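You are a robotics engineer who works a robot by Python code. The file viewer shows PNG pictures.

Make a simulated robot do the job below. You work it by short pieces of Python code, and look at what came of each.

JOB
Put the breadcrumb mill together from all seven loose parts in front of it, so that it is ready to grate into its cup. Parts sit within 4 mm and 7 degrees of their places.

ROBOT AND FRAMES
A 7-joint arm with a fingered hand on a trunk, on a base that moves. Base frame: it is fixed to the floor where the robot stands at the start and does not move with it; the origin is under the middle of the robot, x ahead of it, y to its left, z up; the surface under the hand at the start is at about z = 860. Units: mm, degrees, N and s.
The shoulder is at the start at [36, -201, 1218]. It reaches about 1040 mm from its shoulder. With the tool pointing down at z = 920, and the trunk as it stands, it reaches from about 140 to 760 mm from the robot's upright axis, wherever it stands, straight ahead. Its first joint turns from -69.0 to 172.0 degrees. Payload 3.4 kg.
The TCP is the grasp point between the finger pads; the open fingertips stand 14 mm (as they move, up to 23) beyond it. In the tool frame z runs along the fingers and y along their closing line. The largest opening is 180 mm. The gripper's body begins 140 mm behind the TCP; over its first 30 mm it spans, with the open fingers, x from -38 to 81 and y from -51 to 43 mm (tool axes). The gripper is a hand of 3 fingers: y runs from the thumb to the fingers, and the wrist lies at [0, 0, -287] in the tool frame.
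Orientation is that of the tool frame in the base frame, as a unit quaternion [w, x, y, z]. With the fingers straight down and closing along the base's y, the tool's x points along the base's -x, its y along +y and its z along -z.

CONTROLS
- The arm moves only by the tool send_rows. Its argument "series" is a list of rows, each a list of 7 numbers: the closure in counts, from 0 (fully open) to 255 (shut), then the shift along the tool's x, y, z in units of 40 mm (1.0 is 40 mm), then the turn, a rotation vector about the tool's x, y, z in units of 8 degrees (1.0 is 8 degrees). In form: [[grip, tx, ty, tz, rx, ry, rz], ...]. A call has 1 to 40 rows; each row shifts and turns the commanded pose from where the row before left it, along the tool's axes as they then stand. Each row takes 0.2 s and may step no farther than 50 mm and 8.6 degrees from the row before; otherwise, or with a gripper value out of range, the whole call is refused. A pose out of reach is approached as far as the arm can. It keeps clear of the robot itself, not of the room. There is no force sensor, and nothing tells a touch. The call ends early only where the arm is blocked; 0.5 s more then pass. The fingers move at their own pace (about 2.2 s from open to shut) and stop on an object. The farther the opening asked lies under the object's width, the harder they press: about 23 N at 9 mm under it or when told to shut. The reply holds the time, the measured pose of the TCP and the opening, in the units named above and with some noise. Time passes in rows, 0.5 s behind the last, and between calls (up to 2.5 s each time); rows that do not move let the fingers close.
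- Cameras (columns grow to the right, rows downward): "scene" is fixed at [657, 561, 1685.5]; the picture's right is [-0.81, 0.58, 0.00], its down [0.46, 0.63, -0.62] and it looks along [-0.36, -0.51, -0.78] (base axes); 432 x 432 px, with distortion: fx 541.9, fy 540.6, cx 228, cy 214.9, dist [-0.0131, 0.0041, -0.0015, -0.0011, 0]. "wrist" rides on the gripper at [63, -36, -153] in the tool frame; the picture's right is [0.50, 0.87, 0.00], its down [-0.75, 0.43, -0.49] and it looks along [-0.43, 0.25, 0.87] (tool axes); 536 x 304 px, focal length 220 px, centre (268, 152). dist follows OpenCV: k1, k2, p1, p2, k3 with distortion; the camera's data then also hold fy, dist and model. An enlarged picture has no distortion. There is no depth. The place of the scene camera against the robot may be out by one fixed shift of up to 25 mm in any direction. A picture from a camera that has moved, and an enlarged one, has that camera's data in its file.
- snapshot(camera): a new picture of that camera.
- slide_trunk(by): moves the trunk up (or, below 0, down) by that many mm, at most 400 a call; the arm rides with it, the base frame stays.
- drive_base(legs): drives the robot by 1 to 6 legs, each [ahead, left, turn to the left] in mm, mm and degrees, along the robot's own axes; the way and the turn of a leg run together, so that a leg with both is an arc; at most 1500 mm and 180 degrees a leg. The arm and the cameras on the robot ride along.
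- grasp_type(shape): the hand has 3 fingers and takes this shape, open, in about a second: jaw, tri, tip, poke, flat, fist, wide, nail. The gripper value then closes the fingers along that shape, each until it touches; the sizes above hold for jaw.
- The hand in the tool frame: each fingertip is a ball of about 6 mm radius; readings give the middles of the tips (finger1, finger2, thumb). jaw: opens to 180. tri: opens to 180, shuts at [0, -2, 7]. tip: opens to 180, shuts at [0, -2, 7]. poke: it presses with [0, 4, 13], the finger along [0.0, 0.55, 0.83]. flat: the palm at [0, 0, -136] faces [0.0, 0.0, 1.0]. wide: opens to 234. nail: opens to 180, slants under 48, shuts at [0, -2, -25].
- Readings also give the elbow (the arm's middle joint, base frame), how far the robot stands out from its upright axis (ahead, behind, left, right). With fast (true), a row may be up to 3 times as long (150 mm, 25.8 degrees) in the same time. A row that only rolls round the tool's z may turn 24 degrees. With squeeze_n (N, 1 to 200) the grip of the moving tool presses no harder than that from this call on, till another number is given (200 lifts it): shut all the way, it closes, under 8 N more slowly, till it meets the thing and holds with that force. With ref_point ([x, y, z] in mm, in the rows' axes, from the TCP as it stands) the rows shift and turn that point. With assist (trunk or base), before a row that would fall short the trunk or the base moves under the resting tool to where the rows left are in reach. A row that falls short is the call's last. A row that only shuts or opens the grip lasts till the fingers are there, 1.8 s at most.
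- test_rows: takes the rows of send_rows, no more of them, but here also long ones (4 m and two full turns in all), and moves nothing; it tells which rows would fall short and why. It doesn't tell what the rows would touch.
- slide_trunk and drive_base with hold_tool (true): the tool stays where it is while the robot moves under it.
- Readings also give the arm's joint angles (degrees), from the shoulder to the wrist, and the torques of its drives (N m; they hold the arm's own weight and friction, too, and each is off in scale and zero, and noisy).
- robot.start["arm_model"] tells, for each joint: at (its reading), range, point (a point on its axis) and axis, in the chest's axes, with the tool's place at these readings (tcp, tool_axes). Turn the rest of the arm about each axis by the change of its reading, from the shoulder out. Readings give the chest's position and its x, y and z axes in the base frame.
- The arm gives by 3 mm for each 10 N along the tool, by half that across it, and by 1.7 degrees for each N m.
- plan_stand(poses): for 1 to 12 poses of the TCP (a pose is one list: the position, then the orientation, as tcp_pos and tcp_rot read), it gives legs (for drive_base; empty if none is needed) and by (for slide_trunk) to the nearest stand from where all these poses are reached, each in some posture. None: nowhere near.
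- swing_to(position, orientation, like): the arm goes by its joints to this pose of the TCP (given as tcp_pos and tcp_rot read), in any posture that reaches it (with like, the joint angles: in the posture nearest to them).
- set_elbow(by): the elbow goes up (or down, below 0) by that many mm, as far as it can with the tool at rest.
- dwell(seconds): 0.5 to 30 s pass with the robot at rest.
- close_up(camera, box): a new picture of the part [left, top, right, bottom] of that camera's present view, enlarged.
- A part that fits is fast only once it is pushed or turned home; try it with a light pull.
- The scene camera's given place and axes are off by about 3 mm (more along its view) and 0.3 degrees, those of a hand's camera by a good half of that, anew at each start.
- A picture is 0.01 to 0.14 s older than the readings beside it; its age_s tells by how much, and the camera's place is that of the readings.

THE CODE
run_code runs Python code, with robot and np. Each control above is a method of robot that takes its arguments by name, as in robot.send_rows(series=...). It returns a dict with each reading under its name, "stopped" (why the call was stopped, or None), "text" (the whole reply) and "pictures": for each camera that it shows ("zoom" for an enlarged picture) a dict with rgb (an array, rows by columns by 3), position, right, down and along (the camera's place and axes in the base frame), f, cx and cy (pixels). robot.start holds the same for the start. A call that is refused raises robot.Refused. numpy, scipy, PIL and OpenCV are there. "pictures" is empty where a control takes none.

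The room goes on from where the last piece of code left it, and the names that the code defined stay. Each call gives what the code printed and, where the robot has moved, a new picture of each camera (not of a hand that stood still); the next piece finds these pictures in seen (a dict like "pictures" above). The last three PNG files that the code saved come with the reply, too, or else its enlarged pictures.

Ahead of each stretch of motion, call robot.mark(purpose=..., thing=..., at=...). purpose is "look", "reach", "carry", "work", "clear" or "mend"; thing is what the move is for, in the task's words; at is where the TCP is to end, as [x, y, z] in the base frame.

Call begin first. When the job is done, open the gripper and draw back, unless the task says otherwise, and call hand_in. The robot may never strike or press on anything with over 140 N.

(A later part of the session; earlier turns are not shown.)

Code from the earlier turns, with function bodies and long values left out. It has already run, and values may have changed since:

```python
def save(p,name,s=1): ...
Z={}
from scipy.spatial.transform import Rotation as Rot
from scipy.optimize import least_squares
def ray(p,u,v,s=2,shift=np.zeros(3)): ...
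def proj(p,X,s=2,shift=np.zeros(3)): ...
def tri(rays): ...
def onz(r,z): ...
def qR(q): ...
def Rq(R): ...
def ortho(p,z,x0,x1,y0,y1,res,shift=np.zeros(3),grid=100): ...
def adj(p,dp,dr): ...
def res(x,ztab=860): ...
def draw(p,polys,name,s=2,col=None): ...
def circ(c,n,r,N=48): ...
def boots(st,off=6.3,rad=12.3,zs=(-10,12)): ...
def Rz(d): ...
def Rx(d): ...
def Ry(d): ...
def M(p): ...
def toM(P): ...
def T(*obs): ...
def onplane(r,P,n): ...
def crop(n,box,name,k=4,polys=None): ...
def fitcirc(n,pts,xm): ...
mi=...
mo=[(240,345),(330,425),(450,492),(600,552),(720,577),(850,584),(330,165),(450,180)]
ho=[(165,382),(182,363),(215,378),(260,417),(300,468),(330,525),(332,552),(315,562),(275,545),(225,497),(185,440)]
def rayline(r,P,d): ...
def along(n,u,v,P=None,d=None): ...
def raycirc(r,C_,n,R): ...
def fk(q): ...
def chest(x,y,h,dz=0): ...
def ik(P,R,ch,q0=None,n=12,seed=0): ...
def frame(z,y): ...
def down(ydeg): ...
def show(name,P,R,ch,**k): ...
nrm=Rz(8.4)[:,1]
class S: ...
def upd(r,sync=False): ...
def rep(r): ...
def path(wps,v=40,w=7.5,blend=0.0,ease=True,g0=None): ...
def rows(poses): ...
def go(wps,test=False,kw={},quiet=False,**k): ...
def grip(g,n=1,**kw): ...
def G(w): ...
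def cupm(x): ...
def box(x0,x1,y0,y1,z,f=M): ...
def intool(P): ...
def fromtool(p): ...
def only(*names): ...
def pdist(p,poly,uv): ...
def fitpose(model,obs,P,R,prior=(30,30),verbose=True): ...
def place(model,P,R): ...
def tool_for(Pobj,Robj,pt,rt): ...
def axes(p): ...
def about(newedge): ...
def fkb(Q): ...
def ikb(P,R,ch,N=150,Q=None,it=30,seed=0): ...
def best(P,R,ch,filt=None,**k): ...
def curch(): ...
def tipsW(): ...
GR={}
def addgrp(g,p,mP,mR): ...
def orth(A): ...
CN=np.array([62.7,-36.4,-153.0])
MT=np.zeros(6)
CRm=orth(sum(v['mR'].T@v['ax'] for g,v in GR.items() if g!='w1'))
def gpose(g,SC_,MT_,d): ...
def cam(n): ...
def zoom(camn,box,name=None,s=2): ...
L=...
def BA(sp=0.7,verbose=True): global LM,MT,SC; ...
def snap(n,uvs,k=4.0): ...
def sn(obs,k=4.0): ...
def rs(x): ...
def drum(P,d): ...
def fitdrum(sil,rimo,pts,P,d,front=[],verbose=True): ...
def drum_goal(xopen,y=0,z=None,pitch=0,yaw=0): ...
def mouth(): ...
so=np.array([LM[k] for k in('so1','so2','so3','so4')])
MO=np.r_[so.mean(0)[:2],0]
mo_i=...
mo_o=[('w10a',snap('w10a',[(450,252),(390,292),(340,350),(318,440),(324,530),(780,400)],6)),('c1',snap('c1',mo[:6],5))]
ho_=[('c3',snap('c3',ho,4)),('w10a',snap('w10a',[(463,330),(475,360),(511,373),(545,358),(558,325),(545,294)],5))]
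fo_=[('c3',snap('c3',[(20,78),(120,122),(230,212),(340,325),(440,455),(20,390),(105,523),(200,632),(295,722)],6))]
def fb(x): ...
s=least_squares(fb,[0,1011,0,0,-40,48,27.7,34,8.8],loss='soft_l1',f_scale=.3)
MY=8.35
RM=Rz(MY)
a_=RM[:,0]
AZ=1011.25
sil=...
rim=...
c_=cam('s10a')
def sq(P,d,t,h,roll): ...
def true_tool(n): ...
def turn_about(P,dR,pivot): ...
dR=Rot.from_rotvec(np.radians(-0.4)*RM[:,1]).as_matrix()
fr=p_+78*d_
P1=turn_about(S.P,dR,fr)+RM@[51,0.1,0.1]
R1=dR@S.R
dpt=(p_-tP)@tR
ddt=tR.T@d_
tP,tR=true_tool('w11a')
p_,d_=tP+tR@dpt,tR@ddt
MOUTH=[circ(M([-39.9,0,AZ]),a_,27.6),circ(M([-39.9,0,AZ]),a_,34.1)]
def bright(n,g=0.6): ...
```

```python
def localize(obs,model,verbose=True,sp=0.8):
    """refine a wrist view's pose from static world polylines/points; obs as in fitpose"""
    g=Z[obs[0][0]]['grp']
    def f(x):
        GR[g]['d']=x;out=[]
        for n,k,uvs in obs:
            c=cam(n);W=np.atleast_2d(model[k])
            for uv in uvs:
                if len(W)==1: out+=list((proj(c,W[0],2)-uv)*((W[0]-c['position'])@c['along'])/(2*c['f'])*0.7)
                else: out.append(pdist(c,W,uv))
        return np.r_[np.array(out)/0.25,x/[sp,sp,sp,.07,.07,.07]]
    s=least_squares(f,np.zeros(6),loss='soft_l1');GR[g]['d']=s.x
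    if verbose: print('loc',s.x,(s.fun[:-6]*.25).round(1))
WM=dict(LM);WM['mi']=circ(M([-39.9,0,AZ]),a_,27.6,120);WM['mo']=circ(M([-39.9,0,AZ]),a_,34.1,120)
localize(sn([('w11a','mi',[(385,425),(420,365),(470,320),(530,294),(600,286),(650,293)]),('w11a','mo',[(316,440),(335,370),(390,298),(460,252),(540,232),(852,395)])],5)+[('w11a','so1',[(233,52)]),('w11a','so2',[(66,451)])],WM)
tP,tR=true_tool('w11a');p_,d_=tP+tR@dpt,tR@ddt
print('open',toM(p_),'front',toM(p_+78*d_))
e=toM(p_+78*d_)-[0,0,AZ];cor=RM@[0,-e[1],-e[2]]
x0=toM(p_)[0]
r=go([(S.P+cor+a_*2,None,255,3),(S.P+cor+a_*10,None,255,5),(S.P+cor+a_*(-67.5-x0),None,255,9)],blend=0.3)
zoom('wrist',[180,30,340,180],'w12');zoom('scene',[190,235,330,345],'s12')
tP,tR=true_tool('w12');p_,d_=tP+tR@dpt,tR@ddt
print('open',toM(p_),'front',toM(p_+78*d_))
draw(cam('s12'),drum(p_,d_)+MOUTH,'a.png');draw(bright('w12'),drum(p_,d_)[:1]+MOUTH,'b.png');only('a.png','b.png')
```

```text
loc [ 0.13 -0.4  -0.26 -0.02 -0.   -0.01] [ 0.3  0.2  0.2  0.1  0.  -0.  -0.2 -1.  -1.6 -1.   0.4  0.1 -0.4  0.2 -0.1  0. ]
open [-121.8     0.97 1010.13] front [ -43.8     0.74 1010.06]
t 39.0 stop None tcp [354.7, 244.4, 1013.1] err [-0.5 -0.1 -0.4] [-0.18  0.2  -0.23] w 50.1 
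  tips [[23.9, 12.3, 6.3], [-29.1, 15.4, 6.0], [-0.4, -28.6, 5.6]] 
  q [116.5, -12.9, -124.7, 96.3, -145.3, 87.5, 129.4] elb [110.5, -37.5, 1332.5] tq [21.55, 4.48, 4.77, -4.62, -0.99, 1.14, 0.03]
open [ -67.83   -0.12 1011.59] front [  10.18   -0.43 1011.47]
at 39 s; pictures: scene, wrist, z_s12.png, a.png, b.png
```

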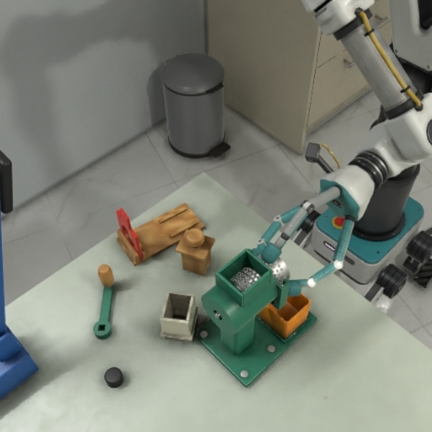

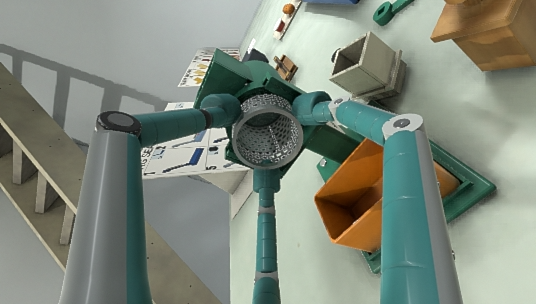

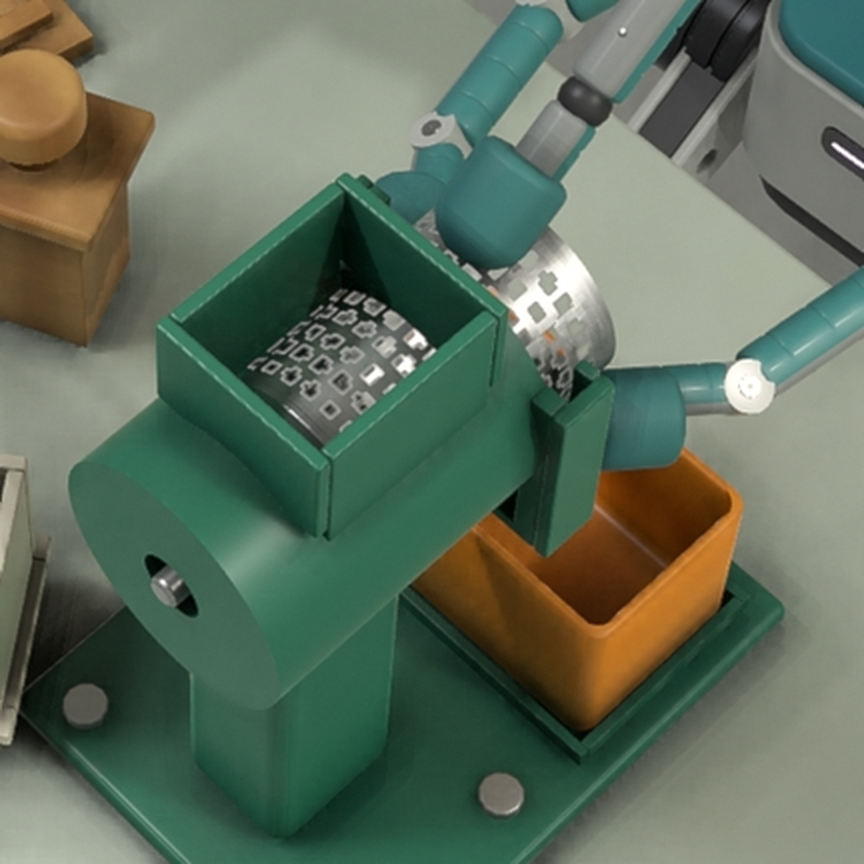

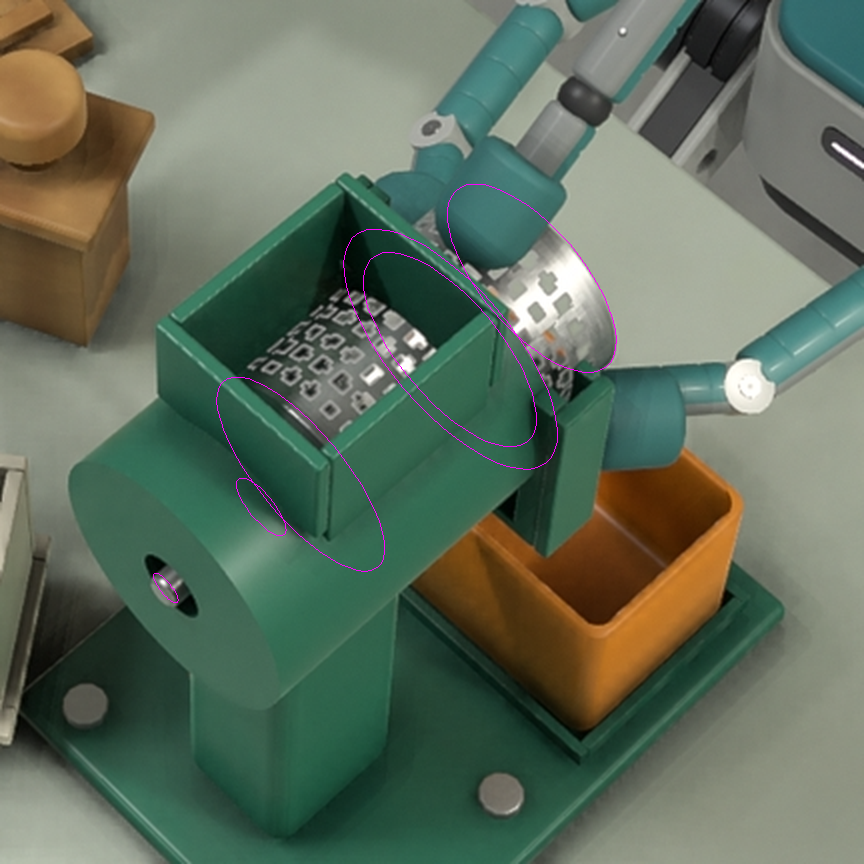

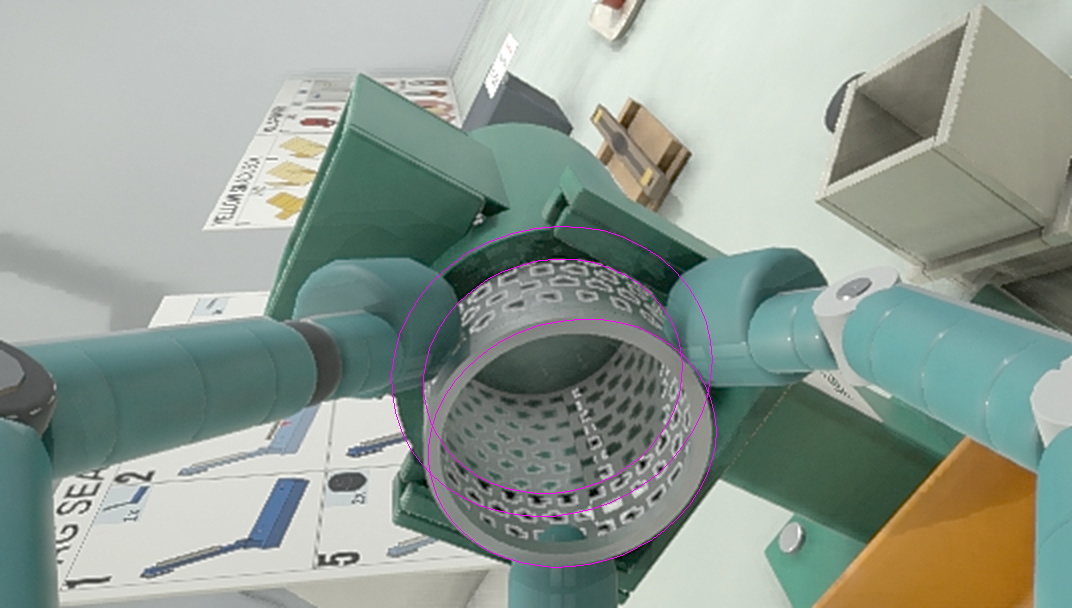

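```python
robot.mark(purpose='work',thing='drum',at=list(M([-50,0,1019])))
off=tP-S.P   # true minus commanded
r=grip(G(64))
Rk=S.R
def thumb_at(xm,zm,rr=18): return M([xm,0,zm])-Rk@np.array([0,-rr,7.])-off
Pb=S.P-a_*29
r=go([(Pb,None,G(64),15),(thumb_at(-80,AZ+24.6),None,G(24),3.5)],blend=0.0)
print(toM(np.array(tipsW())))
zoom('wrist',[180,30,340,180],'w13');zoom('scene',[230,235,320,325],'s13')
draw(cam('s13'),drum(p_,d_)[:1]+tipsW(),'a.png');draw(bright('w13'),drum(p_,d_)[:1]+tipsW(),'b.png');only('a.png','b.png')
```

```text
t 40.4 stop None tcp [353.9, 243.9, 1012.6] err [-1.3 -0.6 -0.9] [-0.1   0.04 -0.18] w 65.0 
  tips [[33.0, 19.6, 7.5], [-33.8, 20.0, 7.0], [0.1, -38.2, 7.6]] 
  q [116.5, -12.9, -124.7, 96.3, -145.4, 87.5, 129.4] elb [110.5, -37.5, 1332.5] tq [19.9, 2.87, 5.41, -3.17, -0.41, 0.61, -0.04]
t 42.7 stop None tcp [327.0, 242.8, 1019.2] err [-0.8 -0.  -0.3] [-0.1   0.04 -0.18] w 24.8 
  tips [[16.0, 8.2, 6.9], [-16.3, 9.1, 7.5], [-0.5, -19.5, 6.7]] 
  q [117.5, -13.9, -123.5, 99.6, -143.8, 90.8, 130.8] elb [106.2, -29.9, 1341.3] tq [19.56, 4.16, 5.46, -3.37, -0.41, 0.55, -0.01]
[[ -84.82  -15.69 1009.93]
 [ -84.49   16.61 1008.91]
 [ -80.19    0.85 1037.22]]
at 43 s; pictures: scene, wrist, z_s13.png, a.png, b.png
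```

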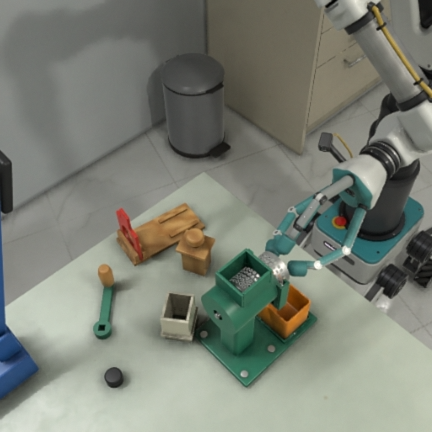

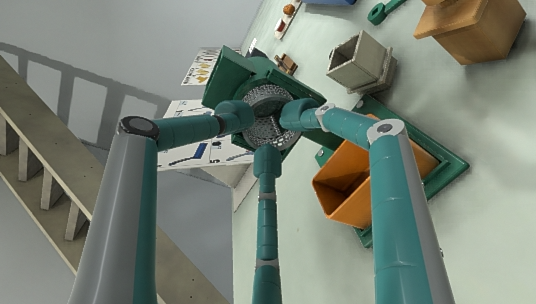

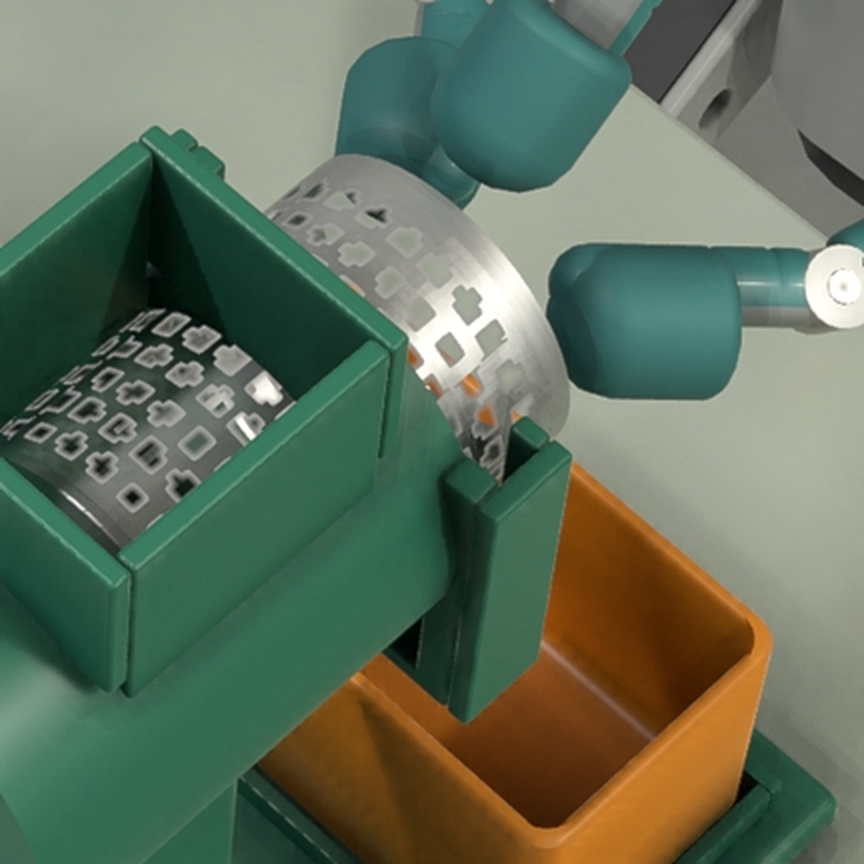

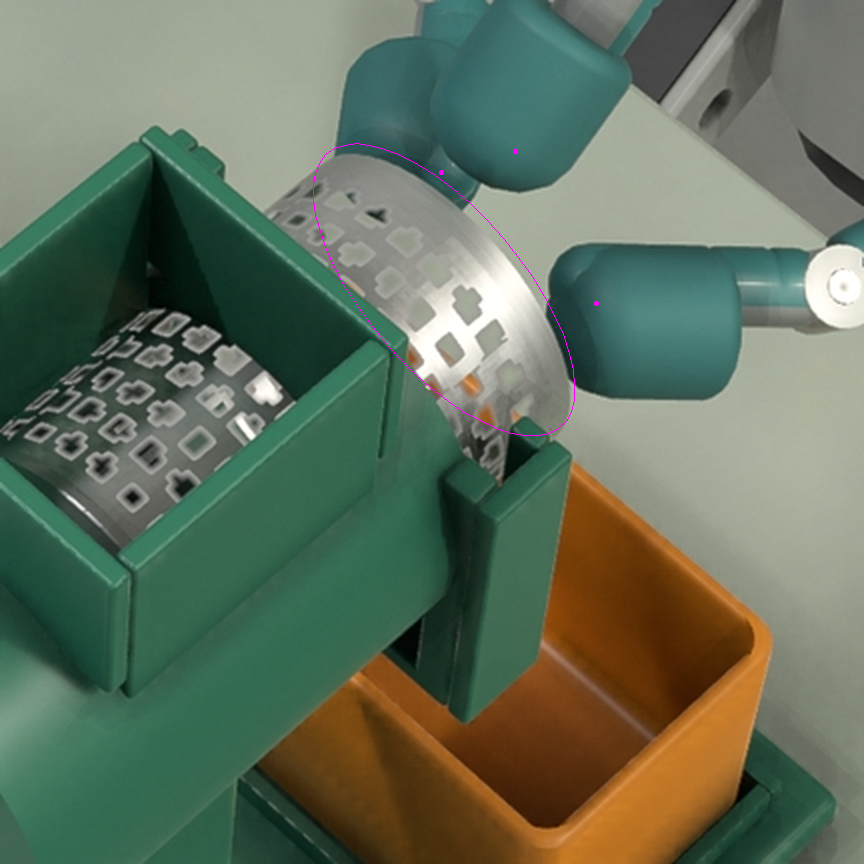

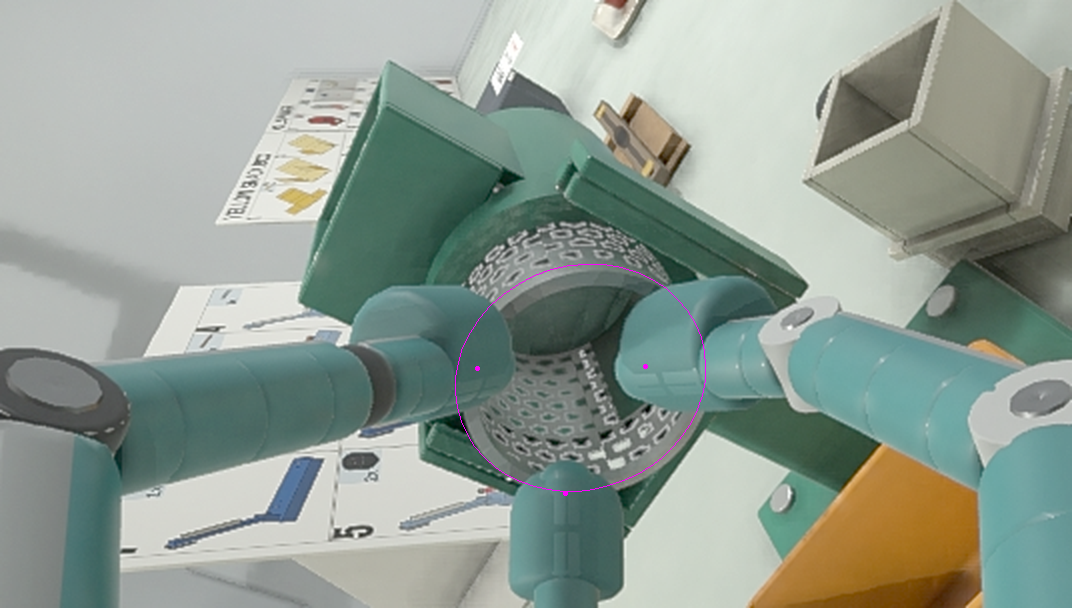

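```python
r=go([(S.P+RM@[5,-0.5,-1.3],None,None,6),(S.P+RM@[28,-0.5,-1.3],None,None,7),(S.P+RM@[35.5,-0.5,-1.3],None,None,4)],blend=0.3)
print(toM(np.array(tipsW())))
zoom('wrist',[180,30,340,180],'w14');zoom('scene',[195,240,305,350],'s14')
seatD=drum(M([-39.9,0,AZ-0.6]),a_)
draw(cam('s14'),seatD+tipsW(),'a.png');draw(bright('w14'),seatD[:1]+tipsW(),'b.png');only('z_s14.png','a.png','b.png')
```

```text
t 44.6 stop None tcp [362.6, 248.0, 1018.5] err [-0.4  0.5  0.3] [-0.1   0.04 -0.18] w 24.8 
  tips [[16.0, 8.2, 6.9], [-16.3, 9.1, 7.5], [-0.4, -17.8, 7.1]] 
  q [116.1, -12.6, -124.6, 95.1, -145.7, 86.5, 128.5] elb [111.7, -39.4, 1332.1] tq [20.38, 3.83, 4.72, -3.8, -0.65, 0.54, -0.07]
[[ -48.84  -15.71 1009.23]
 [ -48.51   16.59 1008.21]
 [ -44.12    0.73 1034.77]]
at 45 s; pictures: scene, wrist, z_s14.png, a.png, b.png
```

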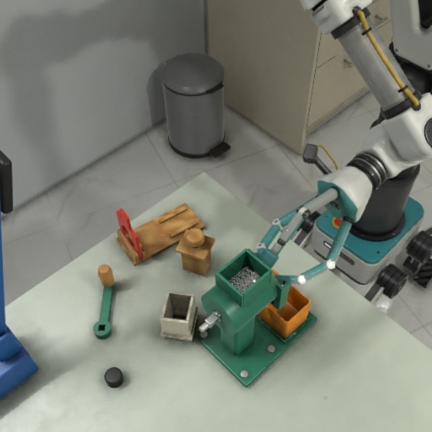

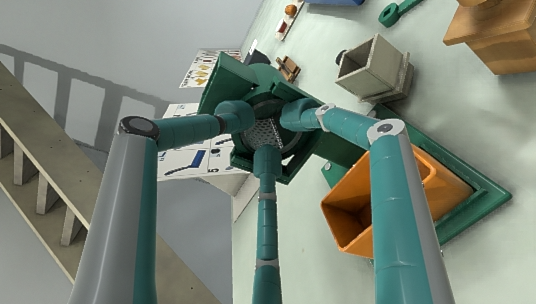

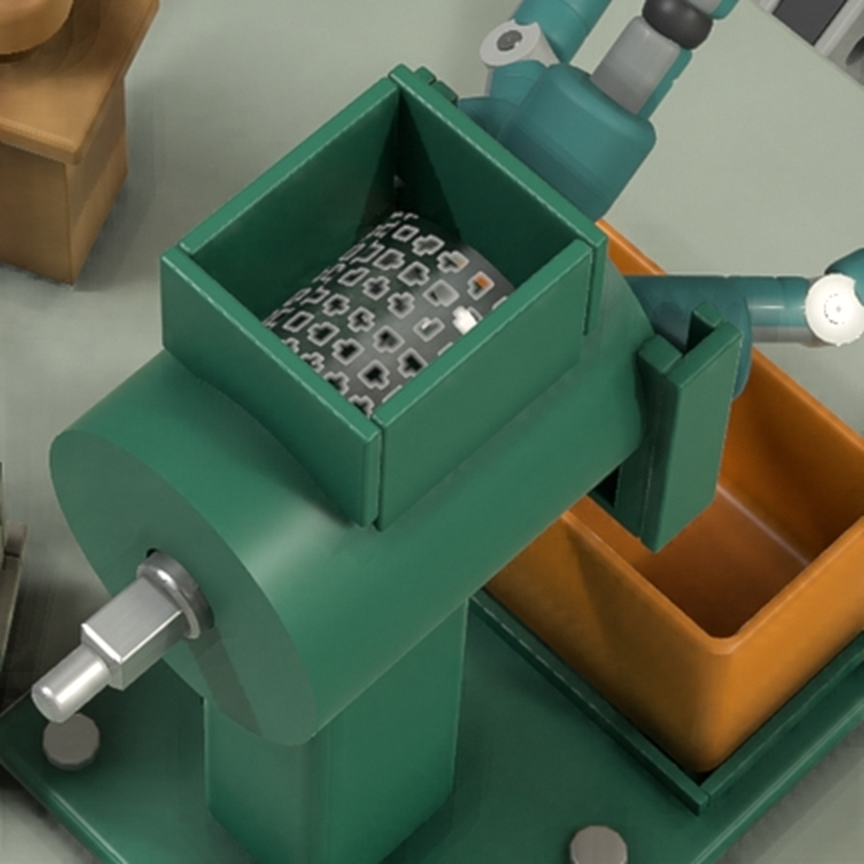

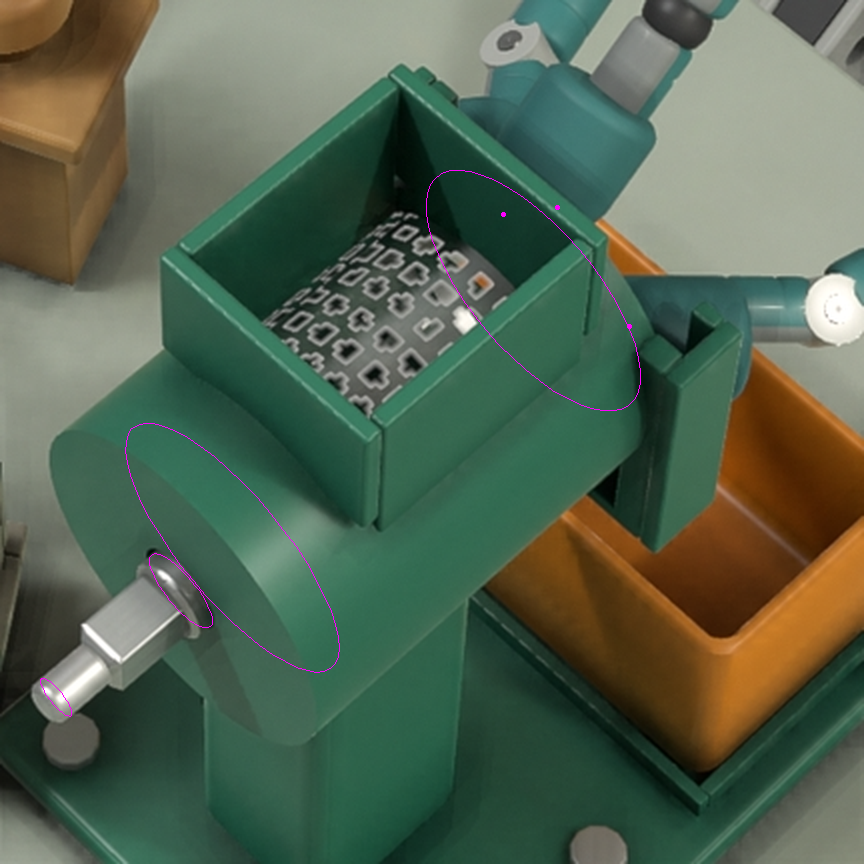

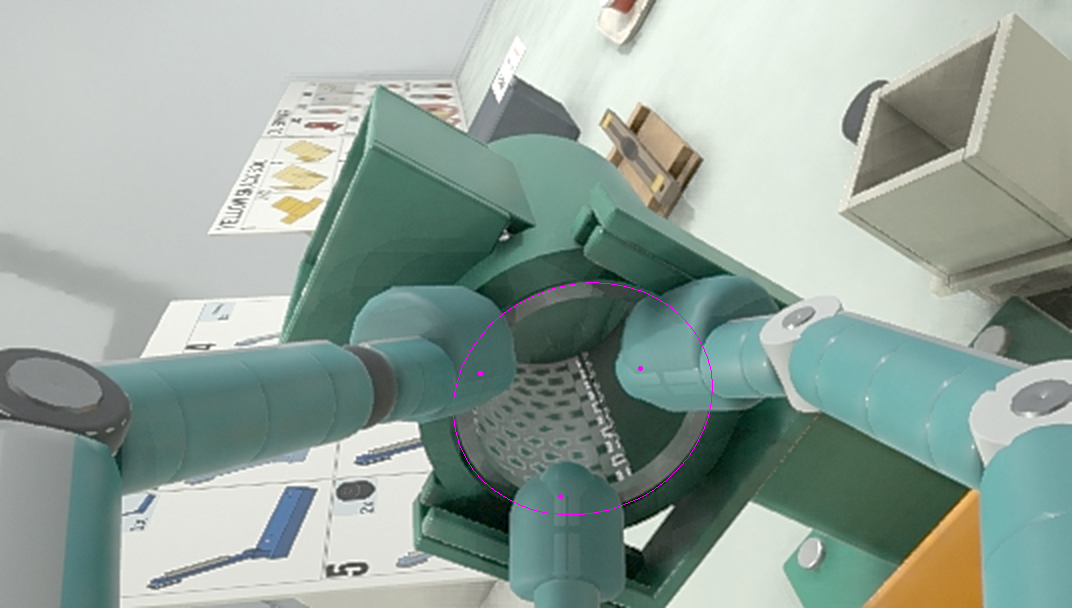

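```python
ortho(cam('w_legs'),0,-500,1300,-300,1500,2.0,grid=200).save('o1.png')
def full(g):
    return dict(f=220.5,cx=268.,cy=152.,grp=g,position=GR[g]['pos'],rgb=None)
print(list(GR))
c9=cam(full('t32.3'))
print('handle top',tri([ray(c9,47*2,8*2),ray(cam('w_seal'),150,470)]))
for uv in[(46,3),(46,14),(110,15),(107,35),(170,53),(228,78)]: print(uv,onplane(ray(c9,uv[0]*2,uv[1]*2),[730,75,0],nrm))
c=cam('w_legs')
for z in(100,150,200,250): print(z,[onz(ray(c,*uv),z).round() for uv in[(325,125),(520,515),(330,50),(380,92)]])
for uv in [(20,190),(0,30)]: print([onz(ray(c,*uv),z).round() for z in(600,800)])
```

```text
['w0', 'w1', 'w5', 'w6', 'w7', 't30.5', 't32.3', 't35.2', 't36.8', 't39.0', 't42.7', 't44.6']
handle top (array([ 606.95,   65.58, 1245.93]), [np.float64(9.08673511419977), np.float64(9.086735114199772)])
(46, 3) [ 544.15   47.56 1212.3 ]
(46, 14) [ 478.99   37.93 1180.65]
(110, 15) [ 772.82   81.32 1217.12]
(107, 35) [ 524.67   44.68 1141.3 ]
(170, 53) [ 649.78   63.15 1079.05]
(228, 78) [718.78  73.34 952.98]
100 [array([407.,  35., 100.]), array([ 800., 1064.,  100.]), array([300., -40., 100.]), array([279.,  58., 100.])]
150 [array([383.,  46., 150.]), array([ 757., 1025.,  150.]), array([281., -25., 150.]), array([261.,  68., 150.])]
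200 [array([359.,  57., 200.]), array([714., 986., 200.]), array([262., -10., 200.]), array([243.,  78., 200.])]
250 [array([335.,  68., 250.]), array([671., 947., 250.]), array([244.,   4., 250.]), array([226.,  88., 250.])]
[array([477.,  -0., 600.]), array([264.,  99., 800.])]
[array([342., -78., 600.]), array([180.,  51., 800.])]
at 45 s; pictures: o1.png
```

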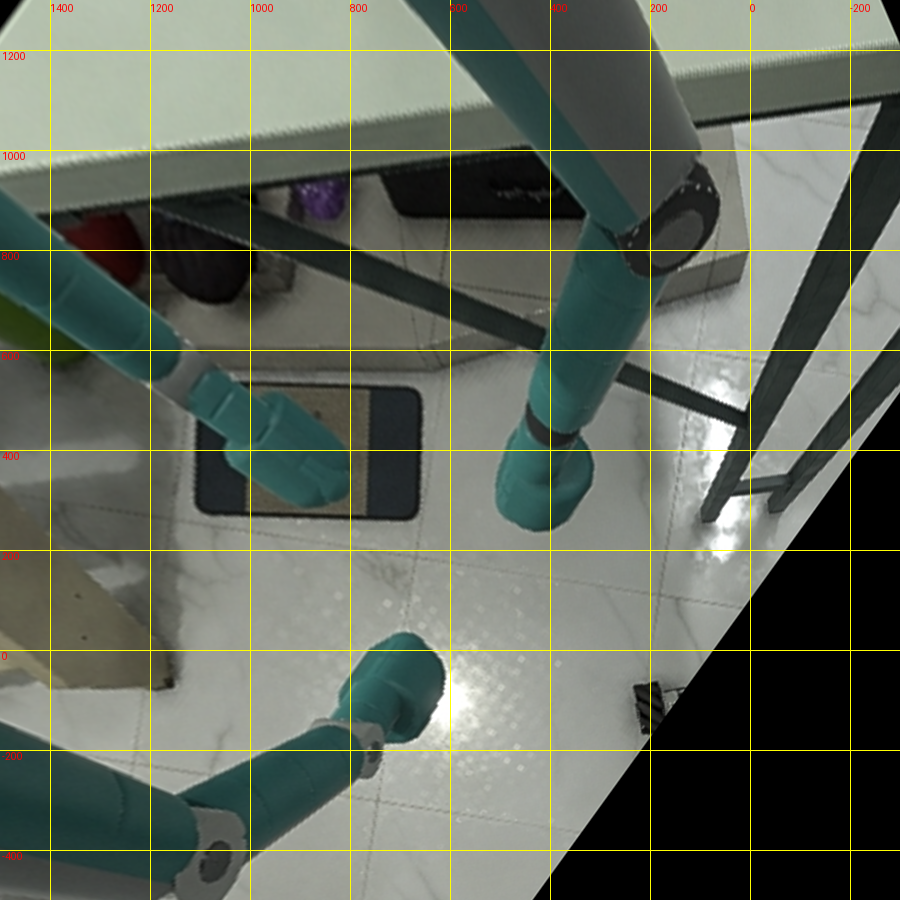

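```python
gL,gR=LM['gTLm'],LM['gTRm'];gy=(gL-gR)/np.linalg.norm(gL-gR);gyaw=np.degrees(np.arctan2(gy[1],gy[0]))-90;print('gate yaw',gyaw,np.linalg.norm(gL-gR),gL,gR)
gn=Rz(gyaw)[:,0];gmid=(gL+gR)/2
def G2(n,uv,off=0): return (onplane(ray(cam(n),*uv),gmid+gn*off,gn)-gmid)@Rz(gyaw)
for uv in[(245,75),(190,216),(387,153),(330,287)]: print('tab',G2('w7a',uv))
Hh=np.array([G2('w7a',uv) for uv in[(412,300),(420,265),(445,228),(478,205),(510,196),(422,350)]]+[G2('c4',uv) for uv in[(197,250),(215,290),(270,318),(340,326),(420,315),(480,285)]])
s=least_squares(lambda c:np.hypot(Hh[:,1]-c[0],Hh[:,2]-c[1])-c[2],[0,-35,20]);print('hole',s.x,s.fun.round(1))
print('bottom',G2('s_gate',(421,728),5),G2('s_gate',(453,712),0))
print('ledge',toM(onplane(ray(cam('w10a'),888,432),M([-50.2,0,0]),a_)),toM(onplane(ray(cam('w10a'),934,412),M([-50.2,0,0]),a_)))
hp=np.array([LM[k] for k in('hopA','hopB','hopC','hopD')]);HC=hp.mean(0);v1=hp[2]-hp[1]+hp[3]-hp[0];v2=hp[1]-hp[0]+hp[2]-hp[3]
HY=(np.degrees(np.arctan2(v1[1],v1[0]))+np.degrees(np.arctan2(v2[1],v2[0]))-90)/2;print('hopper',HC,HY,np.linalg.norm(v1)/2,np.linalg.norm(v2)/2)
ch=chest(-15,-20,10)
keys={'gpick':([469,-4,963],down(-1)),'gins0':(M([-43.5,0,1135]),down(8)),'gins1':(M([-43.5,0,1075]),down(8)),'hpick':([482,179,925],down(106)),'hins':(M([0,0,1140]),down(68)),'ppick':([394,95,952],down(110)),'pins':(M([0,0,1220]),down(68))}
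for k,(P,R) in keys.items():
    print(k,*[None if x is None else (x[0].round().astype(int).tolist(),round(x[1]),x[2][3].round().astype(int).tolist()) for x in(best(P,R,ch,filt=lambda Q,p:(Q[:,5]>0)&(Q[:,0]>80)),best(P,R,ch,filt=lambda Q,p:(Q[:,5]<0)&(Q[:,0]>80)))])
```

```text
gate yaw -0.8197094369925964 69.50063136565046 [467.21  30.97 938.81] [466.21 -38.52 938.84]
tab [  0.   -13.74  27.46]
tab [-0.   13.21 27.71]
tab [ -0.   -13.93   0.49]
tab [-0.   13.16  0.36]
hole [  0.24 -34.    21.44] [-0.4 -0.5 -0.6 -0.3  0.  -0.5  0.3  0.5  0.7  0.5  0.4 -0.1]
bottom [  5.    34.36 -69.79] [  0.    35.4  -68.51]
ledge [-50.2  -30.25 976.37] [-50.2  -35.63 972.12]
hopper [482.42 179.11 931.3 ] 45.6349417150667 50.351785395426504 43.226895437912034
gpick ([105, 36, -101, 102, -81, 84, -105], 31, [408, -354, 1282]) ([128, 30, -124, 124, 109, -63, 91], 20, [374, -326, 1403])
gins0 ([121, -2, -95, 74, -62, 92, -103], 21, [382, -107, 1395]) ([121, 0, -86, 95, 118, -91, 99], 23, [383, -118, 1398])
gins1 ([113, -2, -94, 78, -69, 90, -99], 21, [403, -107, 1349]) ([115, 0, -88, 99, 112, -88, 101], 23, [401, -118, 1362])
hpick ([115, 3, -124, 79, -59, 65, 145], 23, [413, -145, 1347]) ([96, 11, -95, 100, 93, -85, -7], 30, [439, -186, 1239])
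hins ([106, -5, -74, 64, -85, 109, -166], 6, [406, -81, 1309]) ([122, -2, -89, 87, 118, -92, 31], 21, [379, -110, 1402])
ppick ([124, 15, -124, 105, -63, 61, 154], 18, [396, -225, 1399]) ([137, 8, -127, 124, 120, -47, -11], 20, [345, -186, 1471])
pins ([118, -7, -80, 55, -72, 109, -171], 1, [377, -77, 1383]) ([141, -7, -104, 74, 141, -88, 16], 16, [294, -90, 1495])
at 45 s; pictures: none, as the robot has not moved
```

```python
keys={'gpick':([469,-4,966],down(179.2)),'gins0':(M([-43.5,0,1140]),down(188)),'gins1':(M([-43.5,0,1080]),down(188)),'hpick':([482,179,925],down(225.6)),'hins':(M([0,0,1140]),down(188)),'ppick':([394,95,952],down(230)),'pins':(M([0,0,1222]),down(188)),
'cpick':([589,113,876],Rot.from_rotvec(np.radians(11)*np.array([-.98,.2,0])).as_matrix()@down(235.5))}
for stand in[(-15,-20,10,0),(-15,-20,10,80),(-15,-20,25,80)]:
  ch=chest(*stand);print(stand)
  for k,(P,R) in keys.items():
    x=best(P,R,ch,filt=lambda Q,p:(Q[:,5]>0)&(Q[:,0]>70));print('  ',k,None if x is None else (x[0].round().astype(int).tolist(),round(x[1]),x[2][3].round().astype(int).tolist()))
seq=[(S.P-a_*45,None,None,20),([270,190,1060],frame(Rz(6)@Ry(40)[:,0],[0,0,-1]),G(30)),([196,0,1040],down(179.2),G(30))]
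ps=go(seq,test=True,blend=0.8)
```

```text
(-15, -20, 10, 0)
   gpick ([110, 35, -108, 102, -78, 80, 74], 35, [404, -351, 1308])
   gins0 ([124, -2, -99, 74, -58, 90, 76], 21, [373, -108, 1411])
   gins1 ([111, -2, -91, 77, -72, 93, 81], 21, [406, -105, 1339])
   hpick ([99, 9, -99, 77, -83, 83, 32], 32, [437, -173, 1250])
   hins ([123, -4, -101, 66, -58, 91, 69], 19, [374, -99, 1403])
   ppick ([111, 20, -108, 104, -76, 75, 39], 39, [424, -251, 1322])
   pins ([131, -6, -104, 57, -49, 97, 63], 17, [341, -89, 1446])
   cpick ([95, 4, -106, 52, -82, 89, 1], 26, [434, -142, 1225])
(-15, -20, 10, 80)
   gpick ([103, 35, -110, 102, -85, 75, 76], 37, [414, -345, 1344])
   gins0 ([110, -2, -91, 78, -73, 92, 82], 21, [409, -106, 1408])
   gins1 ([104, -1, -94, 81, -78, 88, 84], 22, [418, -105, 1373])
   hpick ([89, 9, -98, 75, -91, 81, 32], 32, [437, -170, 1269])
   hins ([109, -2, -92, 71, -74, 92, 75], 21, [409, -101, 1403])
   ppick ([99, 20, -106, 103, -87, 75, 42], 40, [438, -247, 1329])
   pins ([123, -4, -101, 66, -57, 91, 69], 19, [374, -99, 1484])
   cpick ([84, 3, -97, 47, -96, 89, 0], 26, [428, -137, 1234])
(-15, -20, 25, 80)
   gpick ([102, 55, -108, 112, -89, 78, 82], 32, [449, -353, 1326])
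   gins0 ([122, 14, -109, 90, -61, 80, 86], 35, [435, -100, 1474])
   gins1 ([116, 14, -109, 92, -68, 77, 89], 37, [450, -93, 1436])
   hpick ([96, 26, -107, 87, -87, 75, 40], 40, [487, -165, 1305])
   hins ([122, 13, -112, 84, -60, 80, 79], 35, [435, -99, 1473])
   ppick ([101, 37, -108, 112, -90, 75, 49], 32, [483, -238, 1331])
   pins ([131, 12, -115, 79, -51, 85, 73], 30, [405, -102, 1522])
   cpick ([90, 24, -108, 64, -87, 82, 10], 33, [485, -152, 1269])
15 every row is in reach
fingertips at the last pose, as now bent (base frame): [[186.0, -15.0, 1033.0], [186.0, 17.0, 1033.0], [213.0, 0.0, 1033.0]]
at 45 s; pictures: scene, wrist
```

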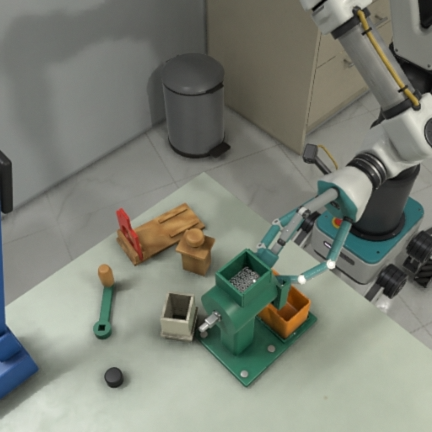

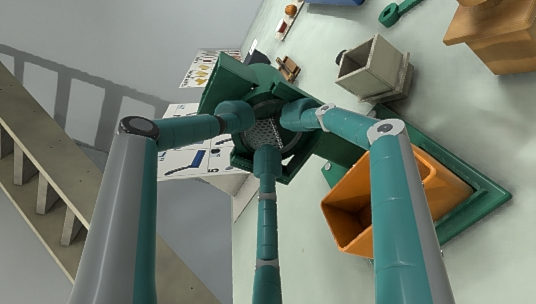

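```python
robot.mark(purpose='clear',thing='drum',at=list(S.P-a_*45))
seq=[(S.P-a_*45,None,None,20),([278,180,1055],frame(Rz(6)@Ry(40)[:,0],[0,0,-1]),G(30)),([215,-67,1040],down(183.9),G(32))]
ps=go(seq,test=True,blend=0.8)
robot.mark(purpose='reach',thing='red gate plate',at=[469,-4,966])
r=go(seq,blend=0.8)
print(S.last['robot x, y, heading'],S.last['stands out'])
```

```text
15 every row is in reach
fingertips at the last pose, as now bent (base frame): [[206.0, -83.0, 1033.0], [204.0, -51.0, 1033.0], [232.0, -65.0, 1033.0]]
t 48.3 stop None tcp [214.1, -68.5, 1040.5] err [-0.9 -1.5  0.5] [ 0.16  0.17 -0.01] w 31.4 
  tips [[19.0, 10.5, 7.2], [-19.0, 10.9, 6.7], [0.5, -22.9, 7.0]] 
  q [120.0, 44.1, -108.0, 103.3, -71.3, 87.1, 61.9] elb [95.6, -402.5, 1341.4] tq [19.17, -4.45, 7.88, -2.94, 0.76, 0.1, 0.03]
[-284.0, -14.7, 9.7] [585.0, 273.0, 238.0, 532.0]
at 48 s; pictures: scene, wrist
```

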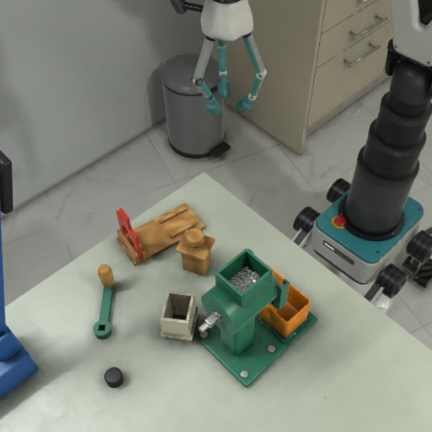

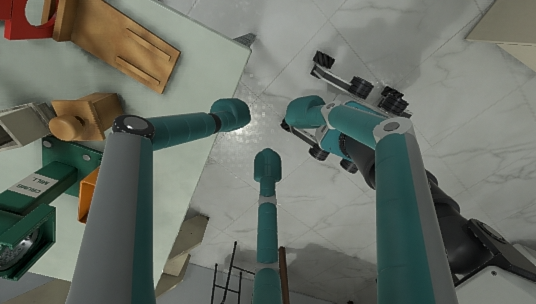

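```python
zoom('wrist',[200,0,536,200],'w15')
ortho(cam('w15'),100,-700,500,-700,500,1.4,grid=100).save('o1.png')
r=robot.drive_base(legs=[[258,70,-4.7]]);upd(r,True);rep(r);print(r['robot x, y, heading'],r['stands out'])
zoom('wrist',[190,60,370,200],'w16');zoom('scene',[90,160,190,275],'s16')
only('o1.png','z_w16.png','z_s16.png')
```

```text
t 50.6 stop None tcp [451.4, -6.8, 1041.7] err [0. 0. 0.] [0. 0. 0.] w 31.4 
  tips [[19.0, 10.5, 7.2], [-19.0, 10.9, 6.7], [0.5, -22.9, 7.0]] 
  q [120.1, 44.1, -107.9, 103.3, -71.4, 87.2, 61.9] elb [305.5, -328.6, 1340.9] tq [19.41, -4.7, 8.33, -2.71, 0.83, 0.07, 0.05]
[-38.7, 88.7, 5.6] [585.0, 274.0, 245.0, 532.0]
at 51 s; pictures: scene, wrist, o1.png, z_w16.png, z_s16.png
```

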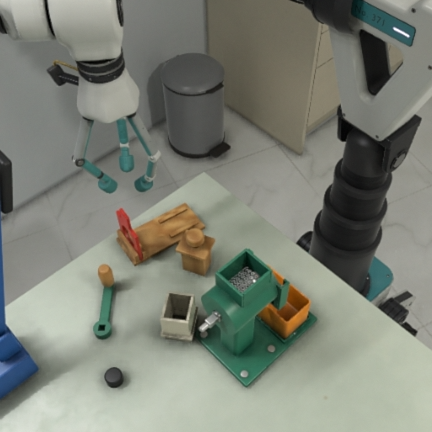

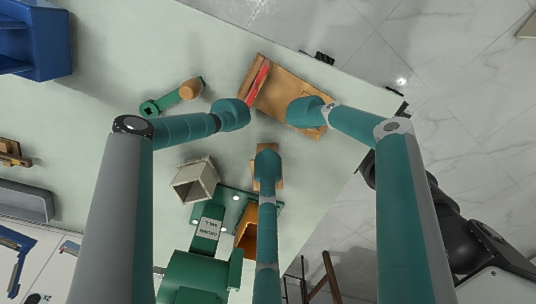

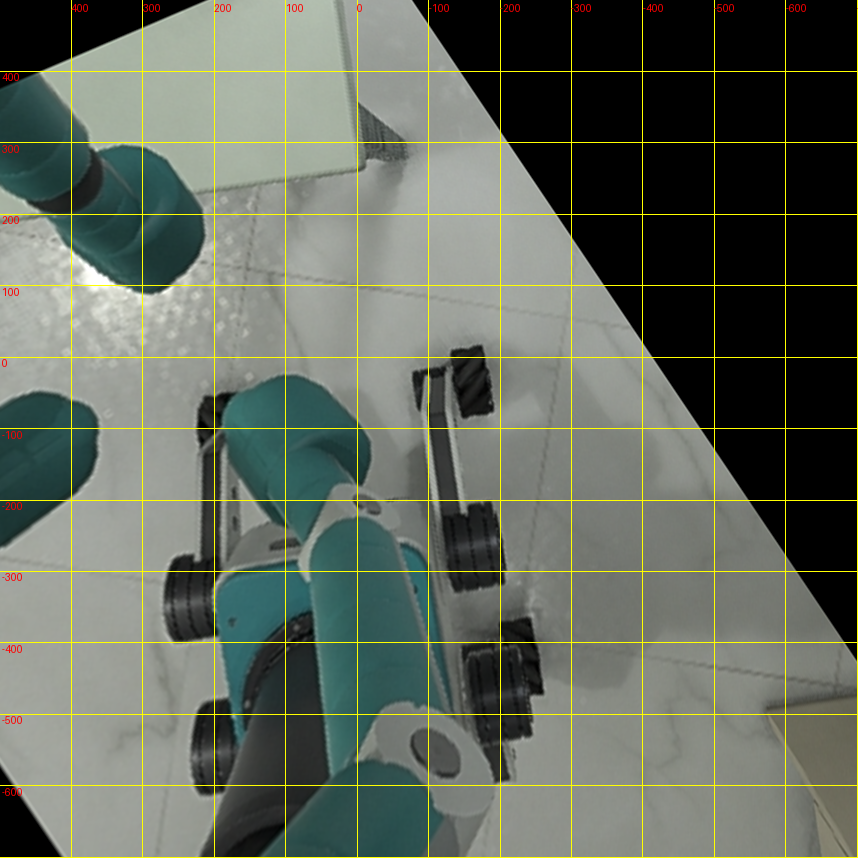

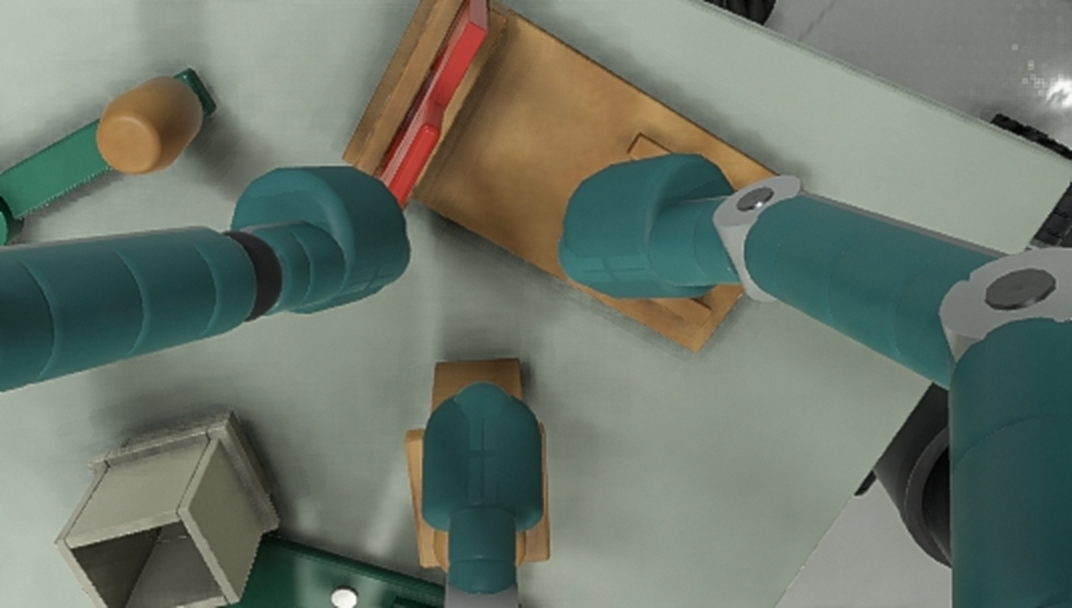

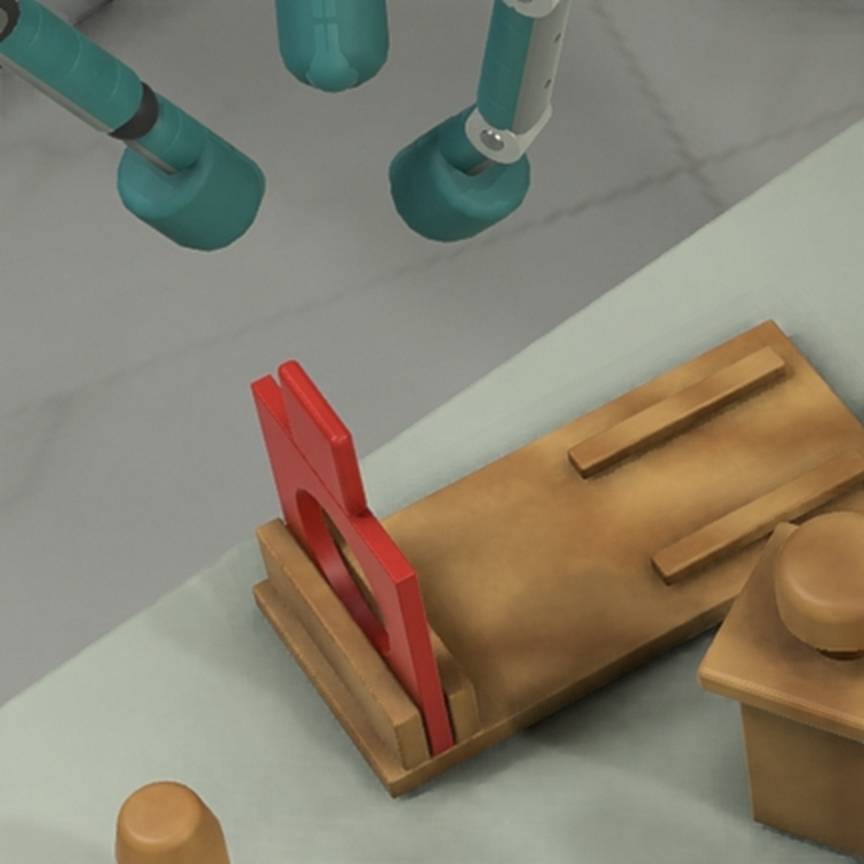

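```python
def rect(y0,y1,z0,z1,x): return np.array([[x,y0,z0],[x,y1,z0],[x,y1,z1],[x,y0,z1],[x,y0,z0]],float)
# gate frame: origin at the middle of the bottom edge, x normal, z up
GATE={'fm':rect(-34.9,34.9,0,69.2,-2.5),'fp':rect(-34.9,34.9,0,69.2,2.5),'tm':rect(-13.5,13.5,69.2,96.8,-2.5),'tp':rect(-13.5,13.5,69.2,96.8,2.5),'hm':circ([-2.5,0,34.8],[1,0,0],21.4),'hp':circ([2.5,0,34.8],[1,0,0],21.4)}
gR0=Rz(gyaw);gP0=gmid+gn*2.5-[0,0,69.2]
Pk=gP0+[0,0,97]-gn*1.9
r=go([(Pk+[0,0,30],down(179.2),G(30),30),(Pk,None,G(28),15)],blend=0.5)
zoom('wrist',[200,50,340,170],'w17');zoom('scene',[90,180,170,270],'s17')
draw(cam('w17'),place(GATE,gP0,gR0)+tipsW(),'a.png');draw(cam('s17'),place(GATE,gP0,gR0)+tipsW(),'b.png');only('a.png','b.png')
print((np.array(tipsW())-gP0)@gR0,(true_tool('w17')[0]-gP0)@gR0)
```

```text
t 52.8 stop None tcp [467.5, -2.9, 966.5] err [ 0.2  0.9 -0.1] [ 0.08  0.08 -0.17] w 29.2 
  tips [[18.2, 9.5, 7.0], [-17.8, 10.6, 7.3], [0.1, -21.0, 7.0]] 
  q [113.0, 43.0, -110.1, 102.4, -77.4, 81.0, 62.1] elb [322.6, -320.5, 1306.0] tq [20.4, -3.68, 8.7, -1.68, 0.78, 0.09, -0.02]
[[-11.28 -17.28  89.87]
 [-12.29  18.72  89.62]
 [ 19.27   0.74  89.85]] [-1.6   0.69 96.59]
at 53 s; pictures: scene, wrist, z_s17.png, a.png, b.png
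```

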